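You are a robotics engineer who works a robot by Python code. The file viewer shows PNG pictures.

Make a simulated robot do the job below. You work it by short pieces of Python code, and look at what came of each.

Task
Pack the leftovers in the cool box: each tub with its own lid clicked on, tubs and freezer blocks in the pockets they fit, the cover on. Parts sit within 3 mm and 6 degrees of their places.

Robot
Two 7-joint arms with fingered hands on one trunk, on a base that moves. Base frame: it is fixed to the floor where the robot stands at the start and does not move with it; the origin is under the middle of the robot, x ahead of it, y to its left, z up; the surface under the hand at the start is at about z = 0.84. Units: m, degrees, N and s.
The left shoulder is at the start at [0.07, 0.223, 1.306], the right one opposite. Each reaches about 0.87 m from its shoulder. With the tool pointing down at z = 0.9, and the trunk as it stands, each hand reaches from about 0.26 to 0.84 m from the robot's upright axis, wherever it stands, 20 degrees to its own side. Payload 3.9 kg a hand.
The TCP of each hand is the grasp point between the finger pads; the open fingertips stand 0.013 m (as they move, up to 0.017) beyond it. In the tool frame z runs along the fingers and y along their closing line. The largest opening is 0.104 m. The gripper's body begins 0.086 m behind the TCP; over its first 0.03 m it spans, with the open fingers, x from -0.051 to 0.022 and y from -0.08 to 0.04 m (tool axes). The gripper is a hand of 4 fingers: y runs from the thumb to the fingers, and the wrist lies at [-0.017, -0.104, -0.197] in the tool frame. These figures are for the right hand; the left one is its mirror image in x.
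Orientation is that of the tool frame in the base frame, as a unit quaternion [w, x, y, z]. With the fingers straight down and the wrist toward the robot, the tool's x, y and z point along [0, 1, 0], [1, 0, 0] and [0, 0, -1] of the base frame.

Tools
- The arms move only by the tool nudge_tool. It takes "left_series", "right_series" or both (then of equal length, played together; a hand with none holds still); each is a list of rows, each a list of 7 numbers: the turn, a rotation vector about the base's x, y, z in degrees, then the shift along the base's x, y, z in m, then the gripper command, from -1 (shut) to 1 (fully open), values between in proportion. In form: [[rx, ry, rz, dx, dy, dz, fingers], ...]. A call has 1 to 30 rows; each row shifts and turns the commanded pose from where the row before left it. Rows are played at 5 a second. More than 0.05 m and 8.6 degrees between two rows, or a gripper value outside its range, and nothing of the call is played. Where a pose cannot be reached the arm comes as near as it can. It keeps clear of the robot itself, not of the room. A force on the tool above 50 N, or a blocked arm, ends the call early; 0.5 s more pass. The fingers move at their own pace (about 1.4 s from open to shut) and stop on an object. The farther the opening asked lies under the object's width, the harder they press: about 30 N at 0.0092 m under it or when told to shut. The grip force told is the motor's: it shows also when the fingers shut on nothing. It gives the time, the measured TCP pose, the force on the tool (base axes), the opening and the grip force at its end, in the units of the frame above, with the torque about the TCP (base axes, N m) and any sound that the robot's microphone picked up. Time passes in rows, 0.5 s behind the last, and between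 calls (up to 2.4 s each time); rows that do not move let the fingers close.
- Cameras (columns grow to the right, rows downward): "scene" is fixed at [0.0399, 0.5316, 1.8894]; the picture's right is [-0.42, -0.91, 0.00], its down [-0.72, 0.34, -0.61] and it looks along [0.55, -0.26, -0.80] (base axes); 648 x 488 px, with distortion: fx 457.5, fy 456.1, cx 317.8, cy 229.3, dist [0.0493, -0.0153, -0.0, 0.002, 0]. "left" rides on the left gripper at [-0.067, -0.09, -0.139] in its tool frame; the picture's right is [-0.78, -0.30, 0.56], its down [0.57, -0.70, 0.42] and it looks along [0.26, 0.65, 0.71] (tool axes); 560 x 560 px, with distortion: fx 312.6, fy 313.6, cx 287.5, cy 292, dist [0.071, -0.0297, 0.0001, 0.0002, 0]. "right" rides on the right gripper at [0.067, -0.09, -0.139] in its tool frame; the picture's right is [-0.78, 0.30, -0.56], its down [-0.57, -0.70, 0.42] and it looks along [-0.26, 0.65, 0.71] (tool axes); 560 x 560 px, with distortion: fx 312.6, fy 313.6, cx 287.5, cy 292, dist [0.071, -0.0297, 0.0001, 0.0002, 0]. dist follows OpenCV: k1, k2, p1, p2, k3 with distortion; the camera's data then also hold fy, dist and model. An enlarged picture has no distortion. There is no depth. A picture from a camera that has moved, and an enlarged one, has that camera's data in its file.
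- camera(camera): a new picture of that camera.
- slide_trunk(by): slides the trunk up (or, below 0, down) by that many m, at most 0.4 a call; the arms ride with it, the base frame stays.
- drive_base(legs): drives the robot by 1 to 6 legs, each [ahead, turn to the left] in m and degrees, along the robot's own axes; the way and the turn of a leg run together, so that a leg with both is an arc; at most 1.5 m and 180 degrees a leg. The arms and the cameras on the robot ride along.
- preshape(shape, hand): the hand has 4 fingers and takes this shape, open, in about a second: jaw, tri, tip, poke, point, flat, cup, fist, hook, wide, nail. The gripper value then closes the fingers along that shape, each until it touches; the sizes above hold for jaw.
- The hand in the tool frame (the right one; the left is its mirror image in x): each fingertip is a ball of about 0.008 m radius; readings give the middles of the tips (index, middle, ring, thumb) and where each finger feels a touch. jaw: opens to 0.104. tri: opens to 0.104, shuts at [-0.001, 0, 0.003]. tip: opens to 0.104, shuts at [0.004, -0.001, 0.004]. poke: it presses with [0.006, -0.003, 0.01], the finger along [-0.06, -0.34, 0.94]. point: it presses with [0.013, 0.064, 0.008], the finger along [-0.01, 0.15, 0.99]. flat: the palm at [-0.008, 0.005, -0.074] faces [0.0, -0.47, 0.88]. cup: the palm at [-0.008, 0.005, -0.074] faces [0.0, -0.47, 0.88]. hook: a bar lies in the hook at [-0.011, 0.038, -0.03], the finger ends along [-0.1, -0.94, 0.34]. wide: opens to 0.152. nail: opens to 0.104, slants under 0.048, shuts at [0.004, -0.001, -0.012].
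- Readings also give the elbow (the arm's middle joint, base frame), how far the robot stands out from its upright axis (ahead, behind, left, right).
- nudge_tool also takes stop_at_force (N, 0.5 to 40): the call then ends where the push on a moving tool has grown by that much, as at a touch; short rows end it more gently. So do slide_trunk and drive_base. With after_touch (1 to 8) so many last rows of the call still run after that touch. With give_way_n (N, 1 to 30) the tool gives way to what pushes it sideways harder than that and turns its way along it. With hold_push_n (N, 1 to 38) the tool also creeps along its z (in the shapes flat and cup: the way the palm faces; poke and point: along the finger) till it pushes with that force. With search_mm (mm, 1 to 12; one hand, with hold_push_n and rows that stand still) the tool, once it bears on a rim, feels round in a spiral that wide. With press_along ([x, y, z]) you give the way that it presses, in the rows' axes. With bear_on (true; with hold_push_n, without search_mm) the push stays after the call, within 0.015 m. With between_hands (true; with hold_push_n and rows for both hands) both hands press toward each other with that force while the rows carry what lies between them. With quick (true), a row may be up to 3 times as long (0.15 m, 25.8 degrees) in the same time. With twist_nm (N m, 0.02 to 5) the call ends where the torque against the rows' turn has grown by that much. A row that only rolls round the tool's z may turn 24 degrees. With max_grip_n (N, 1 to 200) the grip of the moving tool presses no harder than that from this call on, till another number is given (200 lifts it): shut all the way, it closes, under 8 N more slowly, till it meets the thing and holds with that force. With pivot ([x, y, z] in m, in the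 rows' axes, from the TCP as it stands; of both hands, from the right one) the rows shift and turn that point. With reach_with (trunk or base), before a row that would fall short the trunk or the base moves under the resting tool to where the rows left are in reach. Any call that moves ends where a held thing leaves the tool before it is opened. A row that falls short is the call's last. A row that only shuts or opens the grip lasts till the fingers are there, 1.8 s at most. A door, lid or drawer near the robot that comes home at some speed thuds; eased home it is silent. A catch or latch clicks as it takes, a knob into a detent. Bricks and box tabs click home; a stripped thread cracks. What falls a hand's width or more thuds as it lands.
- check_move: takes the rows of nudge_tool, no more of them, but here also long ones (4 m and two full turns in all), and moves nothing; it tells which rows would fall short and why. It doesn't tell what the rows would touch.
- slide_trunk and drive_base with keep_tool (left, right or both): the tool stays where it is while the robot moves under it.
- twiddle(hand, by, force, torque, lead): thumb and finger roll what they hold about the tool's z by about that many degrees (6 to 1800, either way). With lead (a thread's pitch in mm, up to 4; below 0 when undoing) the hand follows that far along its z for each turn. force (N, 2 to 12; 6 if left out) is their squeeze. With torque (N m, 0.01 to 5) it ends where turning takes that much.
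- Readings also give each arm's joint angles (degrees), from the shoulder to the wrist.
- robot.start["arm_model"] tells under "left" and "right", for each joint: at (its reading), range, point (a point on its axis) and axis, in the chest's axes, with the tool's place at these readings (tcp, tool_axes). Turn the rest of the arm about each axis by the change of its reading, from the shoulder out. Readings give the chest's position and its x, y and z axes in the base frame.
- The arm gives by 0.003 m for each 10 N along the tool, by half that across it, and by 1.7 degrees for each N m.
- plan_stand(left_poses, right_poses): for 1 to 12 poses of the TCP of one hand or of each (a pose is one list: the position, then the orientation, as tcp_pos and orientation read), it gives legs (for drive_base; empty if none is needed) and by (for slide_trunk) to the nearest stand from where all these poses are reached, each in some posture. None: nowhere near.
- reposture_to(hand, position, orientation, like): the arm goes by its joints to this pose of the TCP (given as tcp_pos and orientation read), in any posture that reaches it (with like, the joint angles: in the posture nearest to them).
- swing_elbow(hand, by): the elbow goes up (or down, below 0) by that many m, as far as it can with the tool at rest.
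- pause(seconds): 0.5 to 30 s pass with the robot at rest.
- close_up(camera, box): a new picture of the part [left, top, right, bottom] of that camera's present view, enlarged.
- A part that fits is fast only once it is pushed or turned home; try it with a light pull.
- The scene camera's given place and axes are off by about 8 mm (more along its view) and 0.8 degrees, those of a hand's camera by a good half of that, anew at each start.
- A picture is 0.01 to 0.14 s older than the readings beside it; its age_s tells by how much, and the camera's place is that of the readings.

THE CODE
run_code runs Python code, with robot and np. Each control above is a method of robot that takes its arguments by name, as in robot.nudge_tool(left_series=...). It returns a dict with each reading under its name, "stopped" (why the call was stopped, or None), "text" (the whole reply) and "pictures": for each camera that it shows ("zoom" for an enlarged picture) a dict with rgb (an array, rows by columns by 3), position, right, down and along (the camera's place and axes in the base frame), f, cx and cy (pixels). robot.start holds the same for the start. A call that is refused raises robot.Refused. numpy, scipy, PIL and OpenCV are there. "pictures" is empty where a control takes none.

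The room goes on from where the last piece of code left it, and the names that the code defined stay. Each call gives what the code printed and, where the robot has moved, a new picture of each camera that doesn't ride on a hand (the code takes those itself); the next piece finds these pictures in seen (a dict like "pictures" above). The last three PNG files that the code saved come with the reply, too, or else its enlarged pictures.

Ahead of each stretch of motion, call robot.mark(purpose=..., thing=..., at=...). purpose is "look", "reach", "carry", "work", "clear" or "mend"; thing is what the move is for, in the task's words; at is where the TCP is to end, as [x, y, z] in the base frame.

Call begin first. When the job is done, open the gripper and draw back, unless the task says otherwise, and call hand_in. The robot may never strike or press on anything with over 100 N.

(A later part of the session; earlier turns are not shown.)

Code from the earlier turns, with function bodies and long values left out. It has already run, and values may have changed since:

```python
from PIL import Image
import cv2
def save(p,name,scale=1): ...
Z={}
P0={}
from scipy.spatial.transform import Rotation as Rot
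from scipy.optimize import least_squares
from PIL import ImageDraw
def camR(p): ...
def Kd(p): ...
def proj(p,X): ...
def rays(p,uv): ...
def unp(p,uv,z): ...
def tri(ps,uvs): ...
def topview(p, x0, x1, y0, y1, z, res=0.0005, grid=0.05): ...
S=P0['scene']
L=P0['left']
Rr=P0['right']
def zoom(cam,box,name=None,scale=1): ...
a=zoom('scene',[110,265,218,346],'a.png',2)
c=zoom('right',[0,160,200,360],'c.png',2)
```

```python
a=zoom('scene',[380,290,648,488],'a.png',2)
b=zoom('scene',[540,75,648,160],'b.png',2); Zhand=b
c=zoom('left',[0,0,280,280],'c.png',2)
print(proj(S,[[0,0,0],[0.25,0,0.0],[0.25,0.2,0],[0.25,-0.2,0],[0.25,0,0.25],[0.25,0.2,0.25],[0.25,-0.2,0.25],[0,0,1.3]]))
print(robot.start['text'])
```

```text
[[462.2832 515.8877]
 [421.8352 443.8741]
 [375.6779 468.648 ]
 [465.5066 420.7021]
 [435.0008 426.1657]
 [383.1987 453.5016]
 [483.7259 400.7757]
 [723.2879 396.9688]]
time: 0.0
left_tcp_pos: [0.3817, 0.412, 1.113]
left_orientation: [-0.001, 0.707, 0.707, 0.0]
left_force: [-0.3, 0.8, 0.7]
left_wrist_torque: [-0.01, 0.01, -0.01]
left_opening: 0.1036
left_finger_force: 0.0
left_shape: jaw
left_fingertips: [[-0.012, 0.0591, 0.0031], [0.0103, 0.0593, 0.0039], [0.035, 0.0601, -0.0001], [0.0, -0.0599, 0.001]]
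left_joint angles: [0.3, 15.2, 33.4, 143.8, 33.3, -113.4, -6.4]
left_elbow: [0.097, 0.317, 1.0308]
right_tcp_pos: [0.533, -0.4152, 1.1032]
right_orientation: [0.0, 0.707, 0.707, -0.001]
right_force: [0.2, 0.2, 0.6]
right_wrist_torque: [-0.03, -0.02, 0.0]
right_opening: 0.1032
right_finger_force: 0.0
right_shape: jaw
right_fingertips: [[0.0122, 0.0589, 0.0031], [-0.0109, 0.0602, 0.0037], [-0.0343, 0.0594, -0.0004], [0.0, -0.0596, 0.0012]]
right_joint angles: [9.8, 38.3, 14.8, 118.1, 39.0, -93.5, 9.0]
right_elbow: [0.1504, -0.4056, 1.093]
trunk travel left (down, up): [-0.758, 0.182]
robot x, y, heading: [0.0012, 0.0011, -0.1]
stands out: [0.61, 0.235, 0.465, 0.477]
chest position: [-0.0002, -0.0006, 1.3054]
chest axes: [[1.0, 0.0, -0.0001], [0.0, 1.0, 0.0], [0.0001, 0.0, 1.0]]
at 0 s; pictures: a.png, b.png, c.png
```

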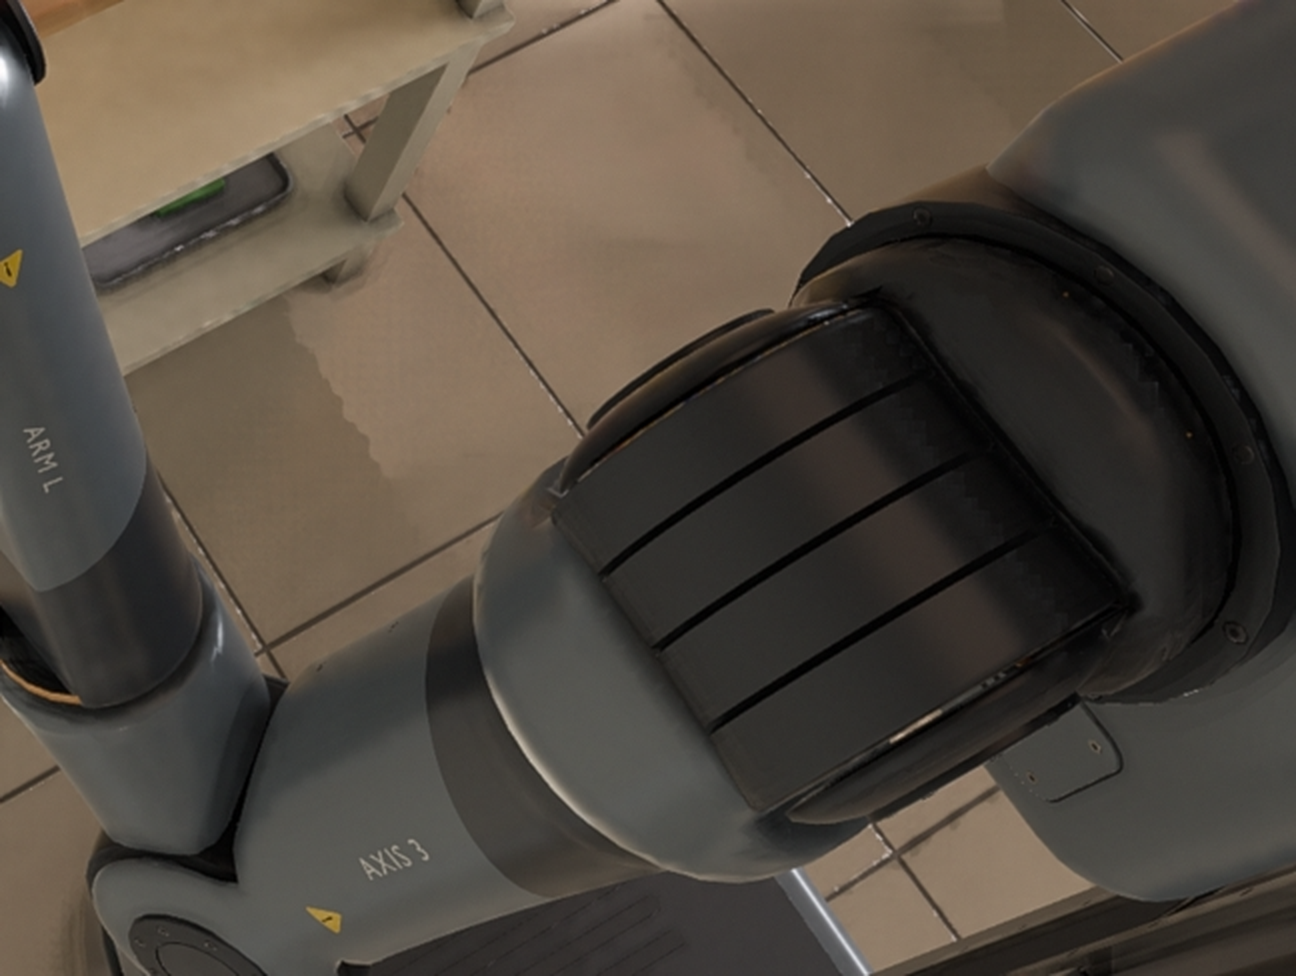

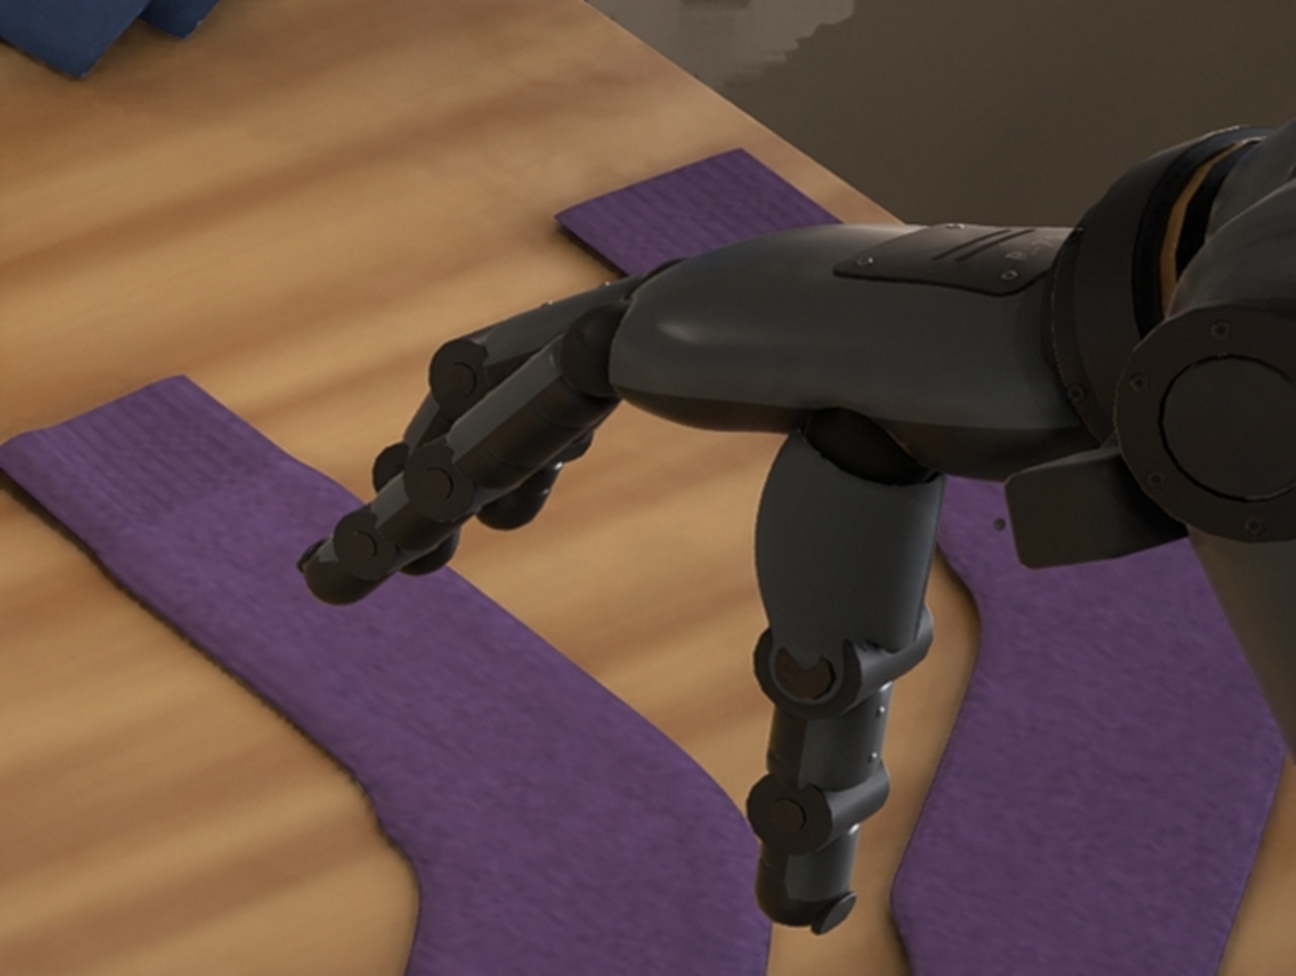

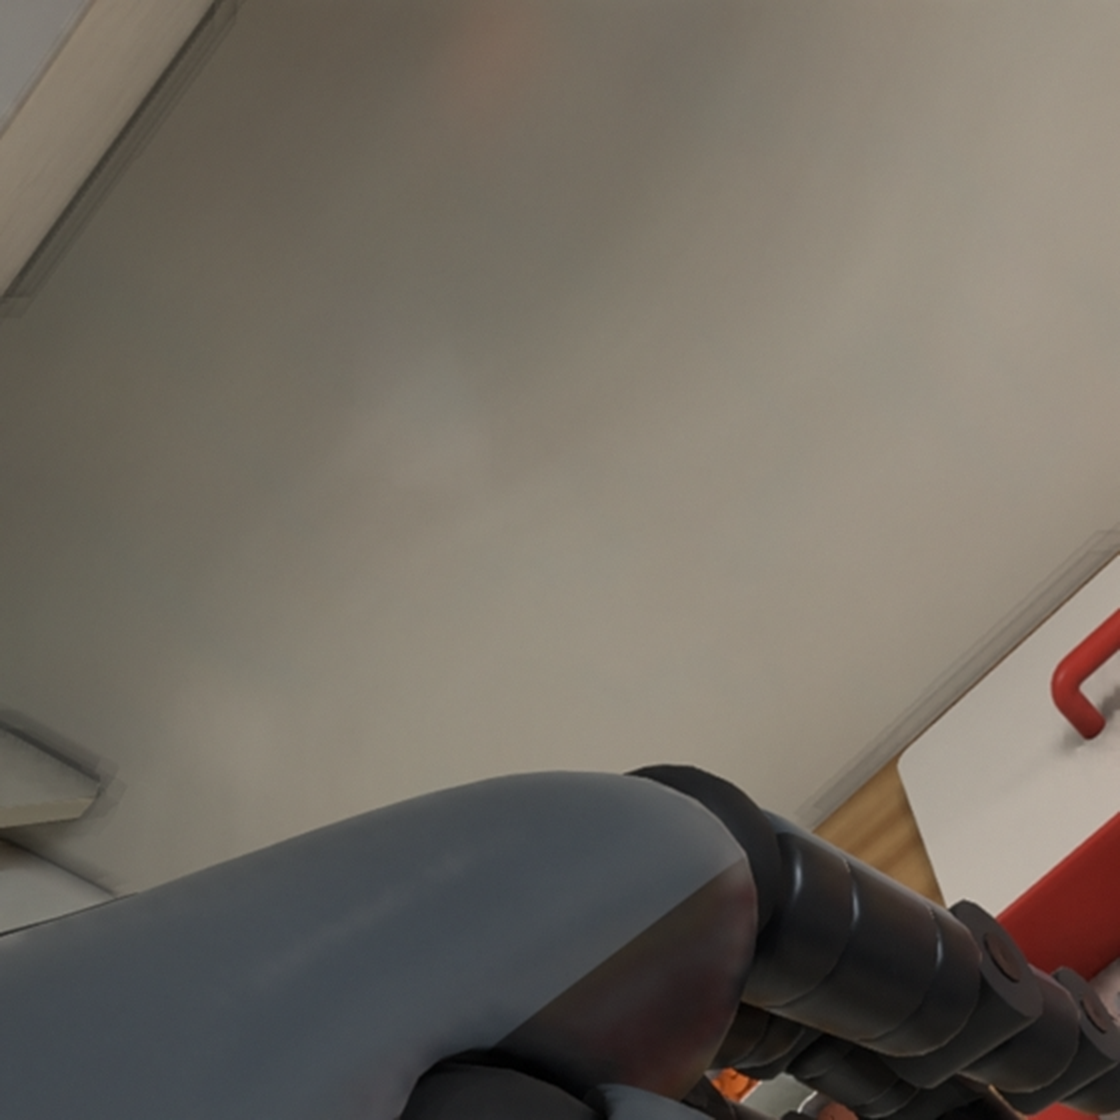

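```python
from scipy.ndimage import map_coordinates, gaussian_filter, gaussian_filter1d
CAL={'scene':np.zeros(6),'left':np.zeros(6),'right':np.zeros(6)}
def cor(p,cal=None):
    c=CAL[p['cam']] if cal is None else cal
    R=camR(p); q=dict(p); R2=Rot.from_rotvec(c[:3]).as_matrix()@R
    q['position']=p['position']+R.T@c[3:]; q['right'],q['down'],q['along']=R2
    return q
def shot(cam):
    p=robot.camera(camera=cam)['pictures'][cam]; p['cam']=cam; return p
def zoom(cam,box,name=None,scale=1):
    p=robot.close_up(camera=cam,box=[int(v) for v in box])['pictures']['zoom']; p['cam']=cam
    if name: save(p,name,scale)
    return p
for c in P0: P0[c]['cam']=c
def zoom_at(full,X,pad=1.15,minw=None):
    uv=proj(cor(full),X); H,W=full['rgb'].shape[:2]
    lo,hi=uv.min(0),uv.max(0); c=(lo+hi)/2
    w=max((hi-lo)[0]*pad,(hi-lo)[1]*pad*W/H,minw or W/6); w=min(w,W); h=w*H/W
    l=np.clip(c[0]-w/2,0,W-w); t=np.clip(c[1]-h/2,0,H-h)
    return zoom(full['cam'],[l,t,l+w,t+h])
def rrect(L,W,r,ns=10,nc=4):
    # points and outward normals of a rounded rectangle; r>=W/2 and L==W gives a circle
    if r is None:
        a=np.linspace(0,2*np.pi,4*(ns+nc),endpoint=False); n=np.c_[np.cos(a),np.sin(a)]; return n*W/2,n
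    P=[];N=[];t=(np.arange(ns)+.5)/ns*2-1
    a,b=L/2-r,W/2-r
    for k,(sx,sy) in enumerate([(1,1),(-1,1),(-1,-1),(1,-1)]):
        n=np.array([np.cos(k*np.pi/2),np.sin(k*np.pi/2)]).round(); tg=np.array([-n[1],n[0]])
        h,e=(L/2,b) if k%2==0 else (W/2,a)
        P+=list(n*h+np.outer(t*e,tg));N+=[n]*ns
        an=k*np.pi/2+(np.arange(nc)+.5)/nc*np.pi/2; nn=np.c_[np.cos(an),np.sin(an)]
        P+=list(np.array([sx*a,sy*b])+r*nn);N+=list(nn)
    return np.array(P),np.array(N)
def Rz(d): return Rot.from_euler('z',d,degrees=True).as_matrix()
def contour(x,y,z,yaw,L,W,r,R=None,**k):
    P,N=rrect(L,W,r,**k); R=Rz(yaw) if R is None else R
    return np.c_[P,np.zeros(len(P))]@R.T+[x,y,z], np.c_[N,np.zeros(len(P))]@R.T
def chan(p,kind):
    key='_'+kind
    if key not in p:
        im=p['rgb'].astype(np.float32)
        if kind=='blue': v=(im[...,2]-im[...,0])/(im[...,2]+im[...,0]+25)*100
        elif kind=='teal': v=(im[...,2]-im[...,0])/(im[...,2]+im[...,0]+25)*100
        elif kind=='red': v=(im[...,0]-im[...,1])/(im[...,1]+im[...,0]+25)*100
        elif kind=='g': v=im[...,1]
        elif kind=='min': v=im.min(2)
        else: v=im.mean(2)
        p[key]=gaussian_filter(v,0.7)
    return p[key]
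def search(p,X,N,kind,mode,rng,cal=None,thr=1.0):
    # mode: 'in' inside is higher, 'out' outside is higher, 'ridge', 'any'; rng in m
    q=cor(p,cal); uv=proj(q,X); T=np.cross(N,[0,0,1.]); tg=proj(q,X+1e-4*T)-uv; n=np.c_[tg[:,1],-tg[:,0]]; n/=np.linalg.norm(n,axis=1)[:,None]+1e-12
    s=np.sign(((proj(q,X+1e-4*N)-uv)*n).sum(1)); n*=s[:,None]; tg=np.c_[-n[:,1],n[:,0]]
    dist=np.linalg.norm(X-q['position'],axis=1).mean(); k=max(3,int(rng*p['f']/dist))
    ts=np.arange(-k-4,k+4.01,0.5); im=chan(p,kind); prof=0
    for o in (-2,-1,0,1,2):
        pts=uv[:,None,:]+n[:,None,:]*ts[None,:,None]+tg[:,None,:]*o
        prof=prof+map_coordinates(im,[pts[...,1],pts[...,0]],order=1,mode='nearest')/5
    if mode=='ridge':
        sg=max(1.5,0.0007*p['f']/dist*2); g=-gaussian_filter1d(prof,sg,axis=1,order=2,mode='nearest')*sg*sg
    else:
        g=gaussian_filter1d(prof,1.5,axis=1,order=1,mode='nearest')*2
        g=-g if mode=='in' else g if mode=='out' else abs(g)
    gi=g[:,8:-8]; j=gi.argmax(1)+8; i=np.arange(len(X)); a,b,c=g[i,j-1],g[i,j],g[i,j+1]
    off=ts[j]+0.5*np.clip(0.5*(a-c)/(a-2*b+c-1e-9),-1,1); m=uv+n*off[:,None]
    H,W=im.shape; ok=(b>thr)&(b>=a)&(b>=c)&(m[:,0]>4)&(m[:,1]>4)&(m[:,0]<W-5)&(m[:,1]<H-5)
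    return m,n,ok,dist/p['f']
def overlay(p,Xs,pts=None,scale=2,cal=None):
    I=Image.fromarray(p['rgb']).resize((p['rgb'].shape[1]*scale,p['rgb'].shape[0]*scale),Image.LANCZOS); d=ImageDraw.Draw(I)
    for X in Xs:
        for u in (proj(cor(p,cal),X)+.5)*scale-.5: d.ellipse([u[0]-1.2,u[1]-1.2,u[0]+1.2,u[1]+1.2],fill=(0,255,0))
    if pts is not None:
        for u in (np.array(pts).reshape(-1,2)+.5)*scale-.5: d.ellipse([u[0]-1,u[1]-1,u[0]+1,u[1]+1],fill=(255,0,255))
    return np.array(I)
def sheet(ims,cols,w=None):
    if w: ims=[np.array(Image.fromarray(i).resize((w,int(i.shape[0]*w/i.shape[1])),Image.LANCZOS)) for i in ims]
    h=max(i.shape[0] for i in ims);w=max(i.shape[1] for i in ims);rows=-(-len(ims)//cols)
    o=np.zeros((rows*h,cols*w,3),np.uint8)
    for k,i in enumerate(ims): o[k//cols*h:k//cols*h+i.shape[0],k%cols*w:k%cols*w+i.shape[1]]=i
    return o
# shelf, seen from the left hand
for uv in [(0,72),(52,0)]:
    v=rays(L,uv)[0]; t=(1.10-L['position'][0])/v[0]; print('under back',L['position']+t*v)
for uv in [(0,34),(24,0)]:
    for z in (1.28,1.29,1.30): print('under front',unp(L,uv,z))
for uv in [(25,195),(20,204),(0,207),(0,177)]:
    v=rays(L,uv)[0]; t=(1.10-L['position'][0])/v[0]; print('bracket',L['position']+t*v)
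save(topview(Z['tubs'],0.58,1.02,0.53,0.9,0.895,0.0004,0.05),'a.png')
save(topview(Z['lids'],0.55,0.92,-0.36,0.06,0.853,0.0004,0.05),'b.png')
save(topview(Z['box'],0.5,0.86,0.08,0.52,0.865,0.0004,0.05),'c.png')
```

```text
under back [1.1    0.6746 1.2881]
under back [1.1    0.5154 1.2883]
under front [[0.6641 0.4711 1.28  ]]
under front [[0.7928 0.515  1.29  ]]
under front [[0.9216 0.5588 1.3   ]]
under front [[0.6646 0.4384 1.28  ]]
under front [[0.7936 0.4709 1.29  ]]
under front [[0.9225 0.5033 1.3   ]]
bracket [1.1    0.8763 1.151 ]
bracket [1.1    0.9043 1.1471]
bracket [1.1    0.9372 1.1697]
bracket [1.1    0.8673 1.201 ]
at 0 s; pictures: a.png, b.png, c.png
```

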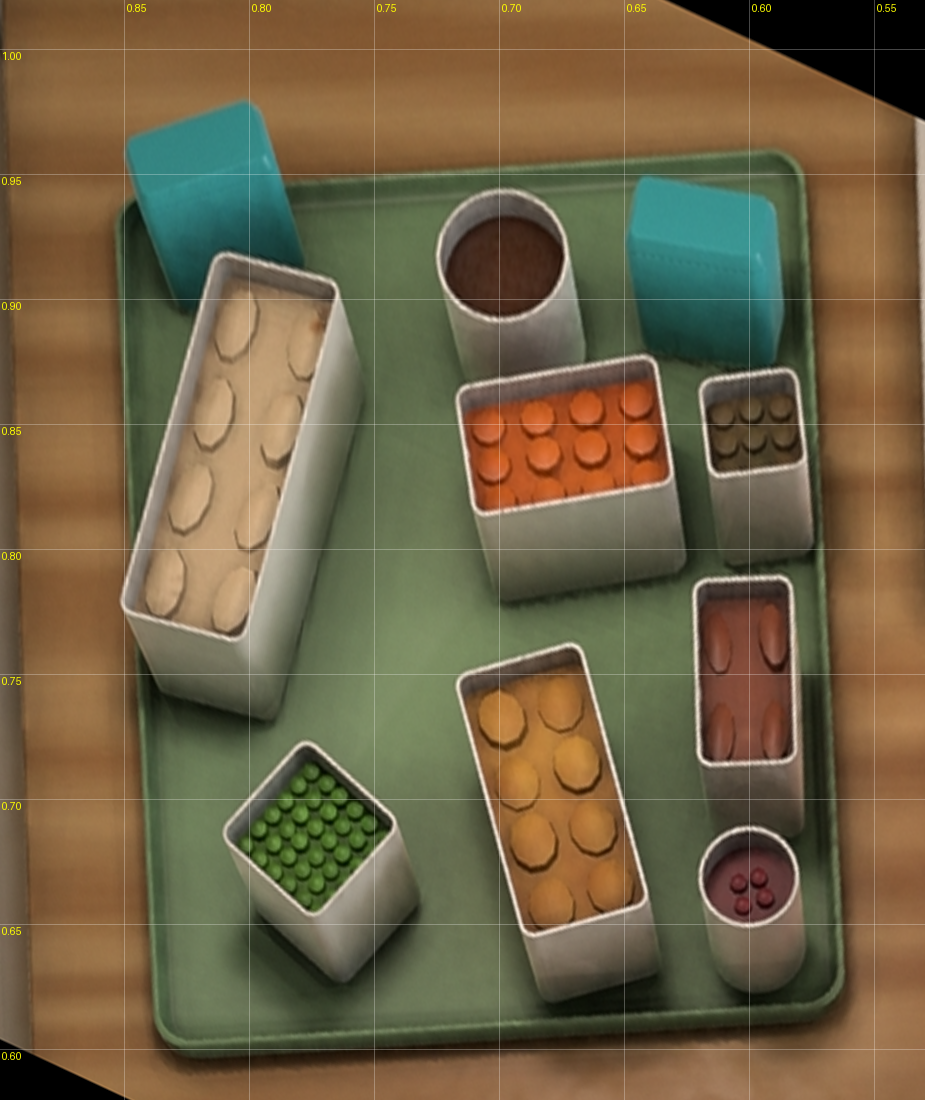

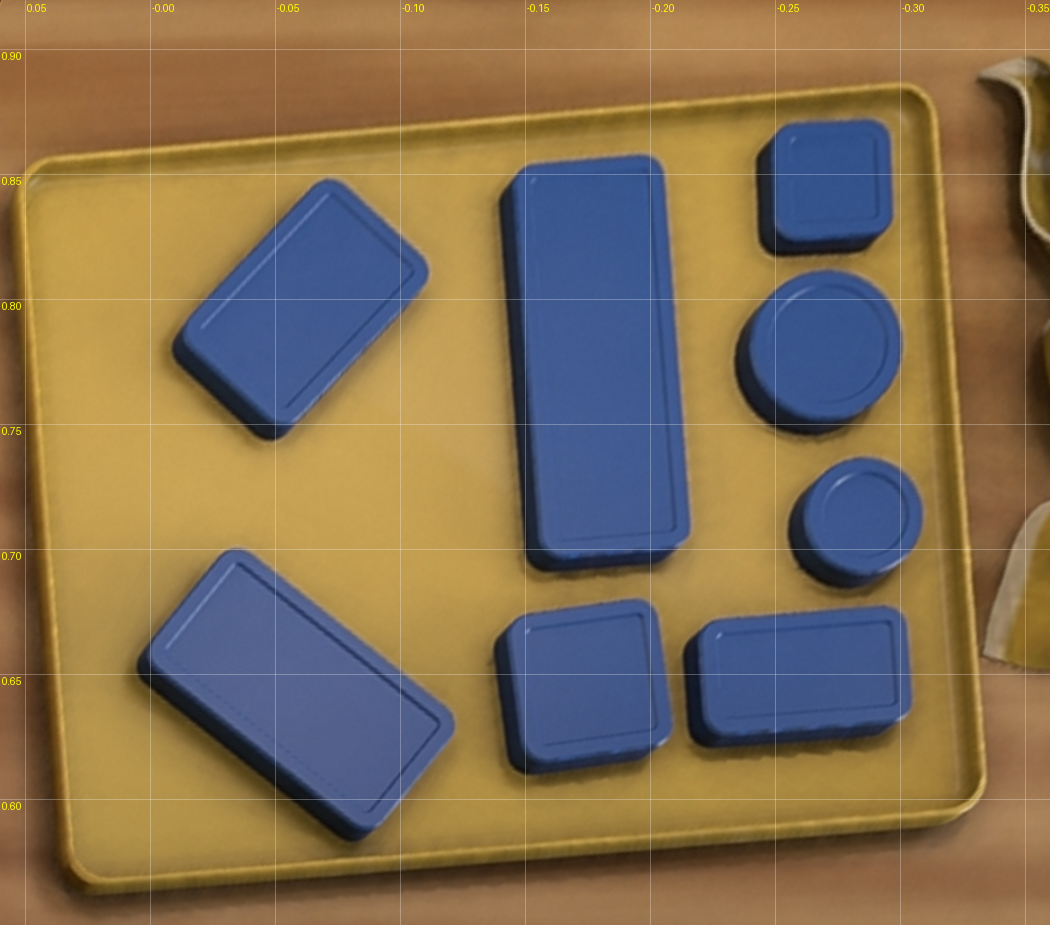

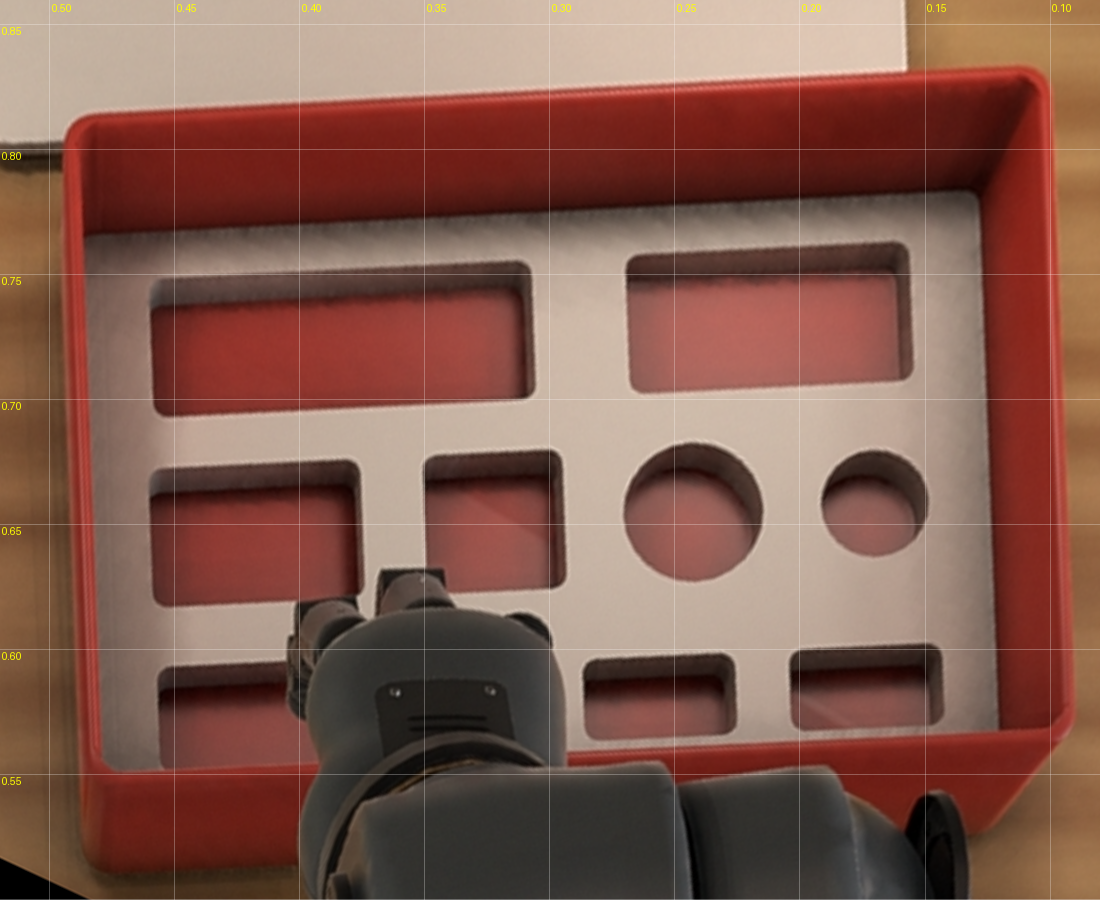

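```python
# parameter store
PR=dict(zt=0.895,zl=0.853,zp=0.865,hl=0.010,dl=0.004,dp=0.0015,rt=0.006,rl=0.009,rp=0.006,
        W1=0.052,W2=0.039,Llong=0.150,Lnug=0.110,Lcar=0.080,Lbean=0.075,Lb=0.057,Wb=0.029,pyaw=92.8)
DIM={'long':('Llong','W1'),'nug':('Lnug','W1'),'car':('Lcar','W1'),'pea':('W1','W1'),'rnd':('W1','W1'),'rs':('W2','W2'),'bean':('Lbean','W2'),'oli':('W2','W2'),'b1':('Lb','Wb'),'b2':('Lb','Wb')}
init={'T':dict(long=(0.841,0.807,-15),nug=(0.703,0.679,14),car=(0.846,0.674,97.5),pea=(0.688,0.775,45),rnd=(0.918,0.699,0),rs=(0.669,0.600,0),bean=(0.751,0.602,1),oli=(0.851,0.599,7)),
 'L':dict(long=(0.778,-0.182,4),nug=(0.644,-0.061,51),car=(0.798,-0.062,-45),pea=(0.647,-0.176,7),bean=(0.651,-0.262,94),rs=(0.713,-0.285,0),rnd=(0.782,-0.270,0),oli=(0.847,-0.272,2)),
 'P':dict(long=(0.724,0.383,0),nug=(0.733,0.212,0),car=(0.646,0.417,0),pea=(0.651,0.322,0),rnd=(0.655,0.242,0),rs=(0.658,0.170,0),bean=(0.573,0.417,0),oli=(0.577,0.33,0),b1=(0.581,0.256,0),b2=(0.585,0.173,0))}
for k in init:
    for n,v in init[k].items():
        for a,b in zip('xya',v): PR[k+n+'.'+a]=b
for c in CAL:
    for i in range(6): PR[c+str(i)]=0.
def calof(pr,c): return np.array([pr[c+str(i)] for i in range(6)])
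def model(o,pr,campos=None,**kw):
    k,n=o[0],o[1:]; Ln,Wn=DIM[n]; L_,W_=pr[Ln],pr[Wn]; rnd=n in('rnd','rs'); x,y,a=[pr[o+'.'+s] for s in 'xya']
    if k=='T': return contour(x,y,pr['zt'],a,L_-0.0015,W_-0.0015,None if rnd else pr['rt'],**kw)
    if k=='P': return contour(x,y,pr['zp'],pr['pyaw'],L_+2*pr['dp'],W_+2*pr['dp'],None if rnd else pr['rp'],**kw)
    if k=='L':
        X,N=contour(x,y,pr['zl'],a,L_+2*pr['dl'],W_+2*pr['dl'],None if rnd else pr['rl'],**kw)
        if campos is not None:
            near=((campos-X)*N).sum(1)>0; X=X.copy(); X[near,2]-=pr['hl']-0.0003; X[~near,2]-=0.0005
        return X,N
MODE={'T':('lum','ridge',2.0),'P':('g','out',2.0),'L':('blue','in',3.0)}
VIEWS=[]  # dict(p=picture,objs=[...])
def gather(v,rng,pr):
    p=v['p']; cal=calof(pr,p['cam']); pos=cor(p,cal)['position']; out=[]
    for o in v['objs']:
        X,N=model(o,pr,pos); kind,mode,thr=MODE[o[0]]
        m,n,ok,mp=search(p,X,N,kind,mode,rng,cal,thr)
        if o[0]=='L':
            d=pos-X; ok&=abs((d*N).sum(1))/np.linalg.norm(d,axis=1)>0.06
        if o[0]=='P': ok&=pocket_visible(X,pos)
        if 'mask' in v: ok&=v['mask'](p,m)
        out.append((o,m,n,ok,mp,pos))
    return out
def pocket_visible(X,pos):
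    # ray must pass inside the box's rim
    zr=PR['zp']+0.057; t=(zr-X[:,2])/(pos[2]-X[:,2]); Q=X+(pos-X)*t[:,None]
    c=np.array([(PR['Pcar.x']+PR['Prs.x'])/2,(PR['Pcar.y']+PR['Prs.y'])/2+0.011,0]); l=(Q-c)@Rz(PR['pyaw'])
    return (abs(l[:,0])<0.172)&(abs(l[:,1])<0.113)
PRI={}
EXTRA=[]
def bundle(views,free,rngs=(0.004,0.002,0.001),verbose=True,extra=True):
    free=list(free); sc=np.array([1. if (f.endswith('.a') or f=='pyaw') else 0.002 for f in free])
    for rng in rngs:
        G=[gather(v,rng,PR) for v in views]; x0=np.array([PR[f] for f in free])
        def res(x,split=False):
            pr=dict(PR); pr.update(zip(free,x0+x*sc)); R=[]
            for v,g in zip(views,G):
                q=cor(v['p'],calof(pr,v['p']['cam']))
                for o,m,n,ok,mp,pos in g:
                    if ok.sum(): R.append(((proj(q,model(o,pr,pos)[0][ok])-m[ok])*n[ok]).sum(1)*mp/0.0003)
                    else: R.append(np.zeros(0))
            if split: return R
            R=np.concatenate(R); R=np.sign(R)*np.sqrt(np.log1p(R*R))*0.5
            E=[[(pr[f]-PRI[f][0])/PRI[f][1] for f in free if f in PRI],x*0.01]
            if extra: E+=[e(pr) for e in EXTRA]
            return np.concatenate([R]+E)
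        s=least_squares(res,np.zeros(len(free)),max_nfev=12); PR.update(zip(free,x0+s.x*sc))
    for c in CAL: CAL[c]=calof(PR,c)
    R=res(s.x,True); k=0
    if verbose:
        for v,g in zip(views,G):
            t=''
            for gg in g: t+=' %s:%d/%.2f'%(gg[0],len(R[k]),np.median(abs(R[k]))*0.3 if len(R[k]) else 0); k+=1
            print(v['p']['cam'],t)
    return G
def show(v,scale=1,rng=0.001):
    g=gather(v,rng,PR); pos=cor(v['p'])['position']
    return overlay(v['p'],[model(o,PR,pos)[0] for o in v['objs']],np.concatenate([m[ok] for o,m,n,ok,mp,_ in g]),scale)
SV=[]
for k in init:
    for n in init[k]:
        if k=='P' and n in('oli',): continue
        o=k+n; SV.append(dict(p=zoom_at(S,model(o,PR)[0]),objs=[o]))
def pose_keys(objs): return [o+'.'+a for o in objs for a in 'xya' if not(a=='a' and (o[0]=='P' or o[1:] in('rnd','rs')))]
objs=[v['objs'][0] for v in SV]
import time;t0=time.time()
G=bundle(SV,pose_keys(objs)+['hl','dl','dp','rt','rl','rp','W1','W2','Llong','Lnug','Lcar','Lbean','Lb','Wb','pyaw'],rngs=(0.003,0.0015))
print(time.time()-t0,{k:round(v,4) for k,v in PR.items() if '.' not in k})
save(sheet([show(v) for v in SV[:8]],3),'a.png');save(sheet([show(v) for v in SV[8:16]],3),'b.png');save(sheet([show(v) for v in SV[16:]],3),'c.png')
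```

```text
scene  Tlong:56/0.21
scene  Tnug:56/0.17
scene  Tcar:56/0.13
scene  Tpea:56/0.16
scene  Trnd:56/0.14
scene  Trs:56/0.07
scene  Tbean:56/0.15
scene  Toli:56/0.10
scene  Llong:55/0.22
scene  Lnug:45/0.06
scene  Lcar:45/0.13
scene  Lpea:54/0.14
scene  Lbean:54/0.12
scene  Lrs:53/0.16
scene  Lrnd:52/0.12
scene  Loli:56/0.18
scene  Plong:56/0.09
scene  Pnug:56/0.10
scene  Pcar:54/0.11
scene  Ppea:53/0.06
scene  Prnd:56/0.11
scene  Prs:56/0.09
scene  Pbean:20/0.05
scene  Pb1:22/0.03
scene  Pb2:22/0.03
55.47280764579773 {'zt': 0.895, 'zl': 0.853, 'zp': 0.865, 'hl': np.float64(0.0099), 'dl': np.float64(0.0035), 'dp': np.float64(0.0014), 'rt': np.float64(0.0058), 'rl': np.float64(0.0094), 'rp': np.float64(0.0064), 'W1': np.float64(0.053), 'W2': np.float64(0.04), 'Llong': np.float64(0.1505), 'Lnug': np.float64(0.1106), 'Lcar': np.float64(0.0822), 'Lbean': np.float64(0.0758), 'Lb': np.float64(0.0585), 'Wb': np.float64(0.0971), 'pyaw': np.float64(92.7814), 'scene0': 0.0, 'scene1': 0.0, 'scene2': 0.0, 'scene3': 0.0, 'scene4': 0.0, 'scene5': 0.0, 'left0': 0.0, 'left1': 0.0, 'left2': 0.0, 'left3': 0.0, 'left4': 0.0, 'left5': 0.0, 'right0': 0.0, 'right1': 0.0, 'right2': 0.0, 'right3': 0.0, 'right4': 0.0, 'right5': 0.0}
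at 0 s; pictures: a.png, b.png, c.png
```

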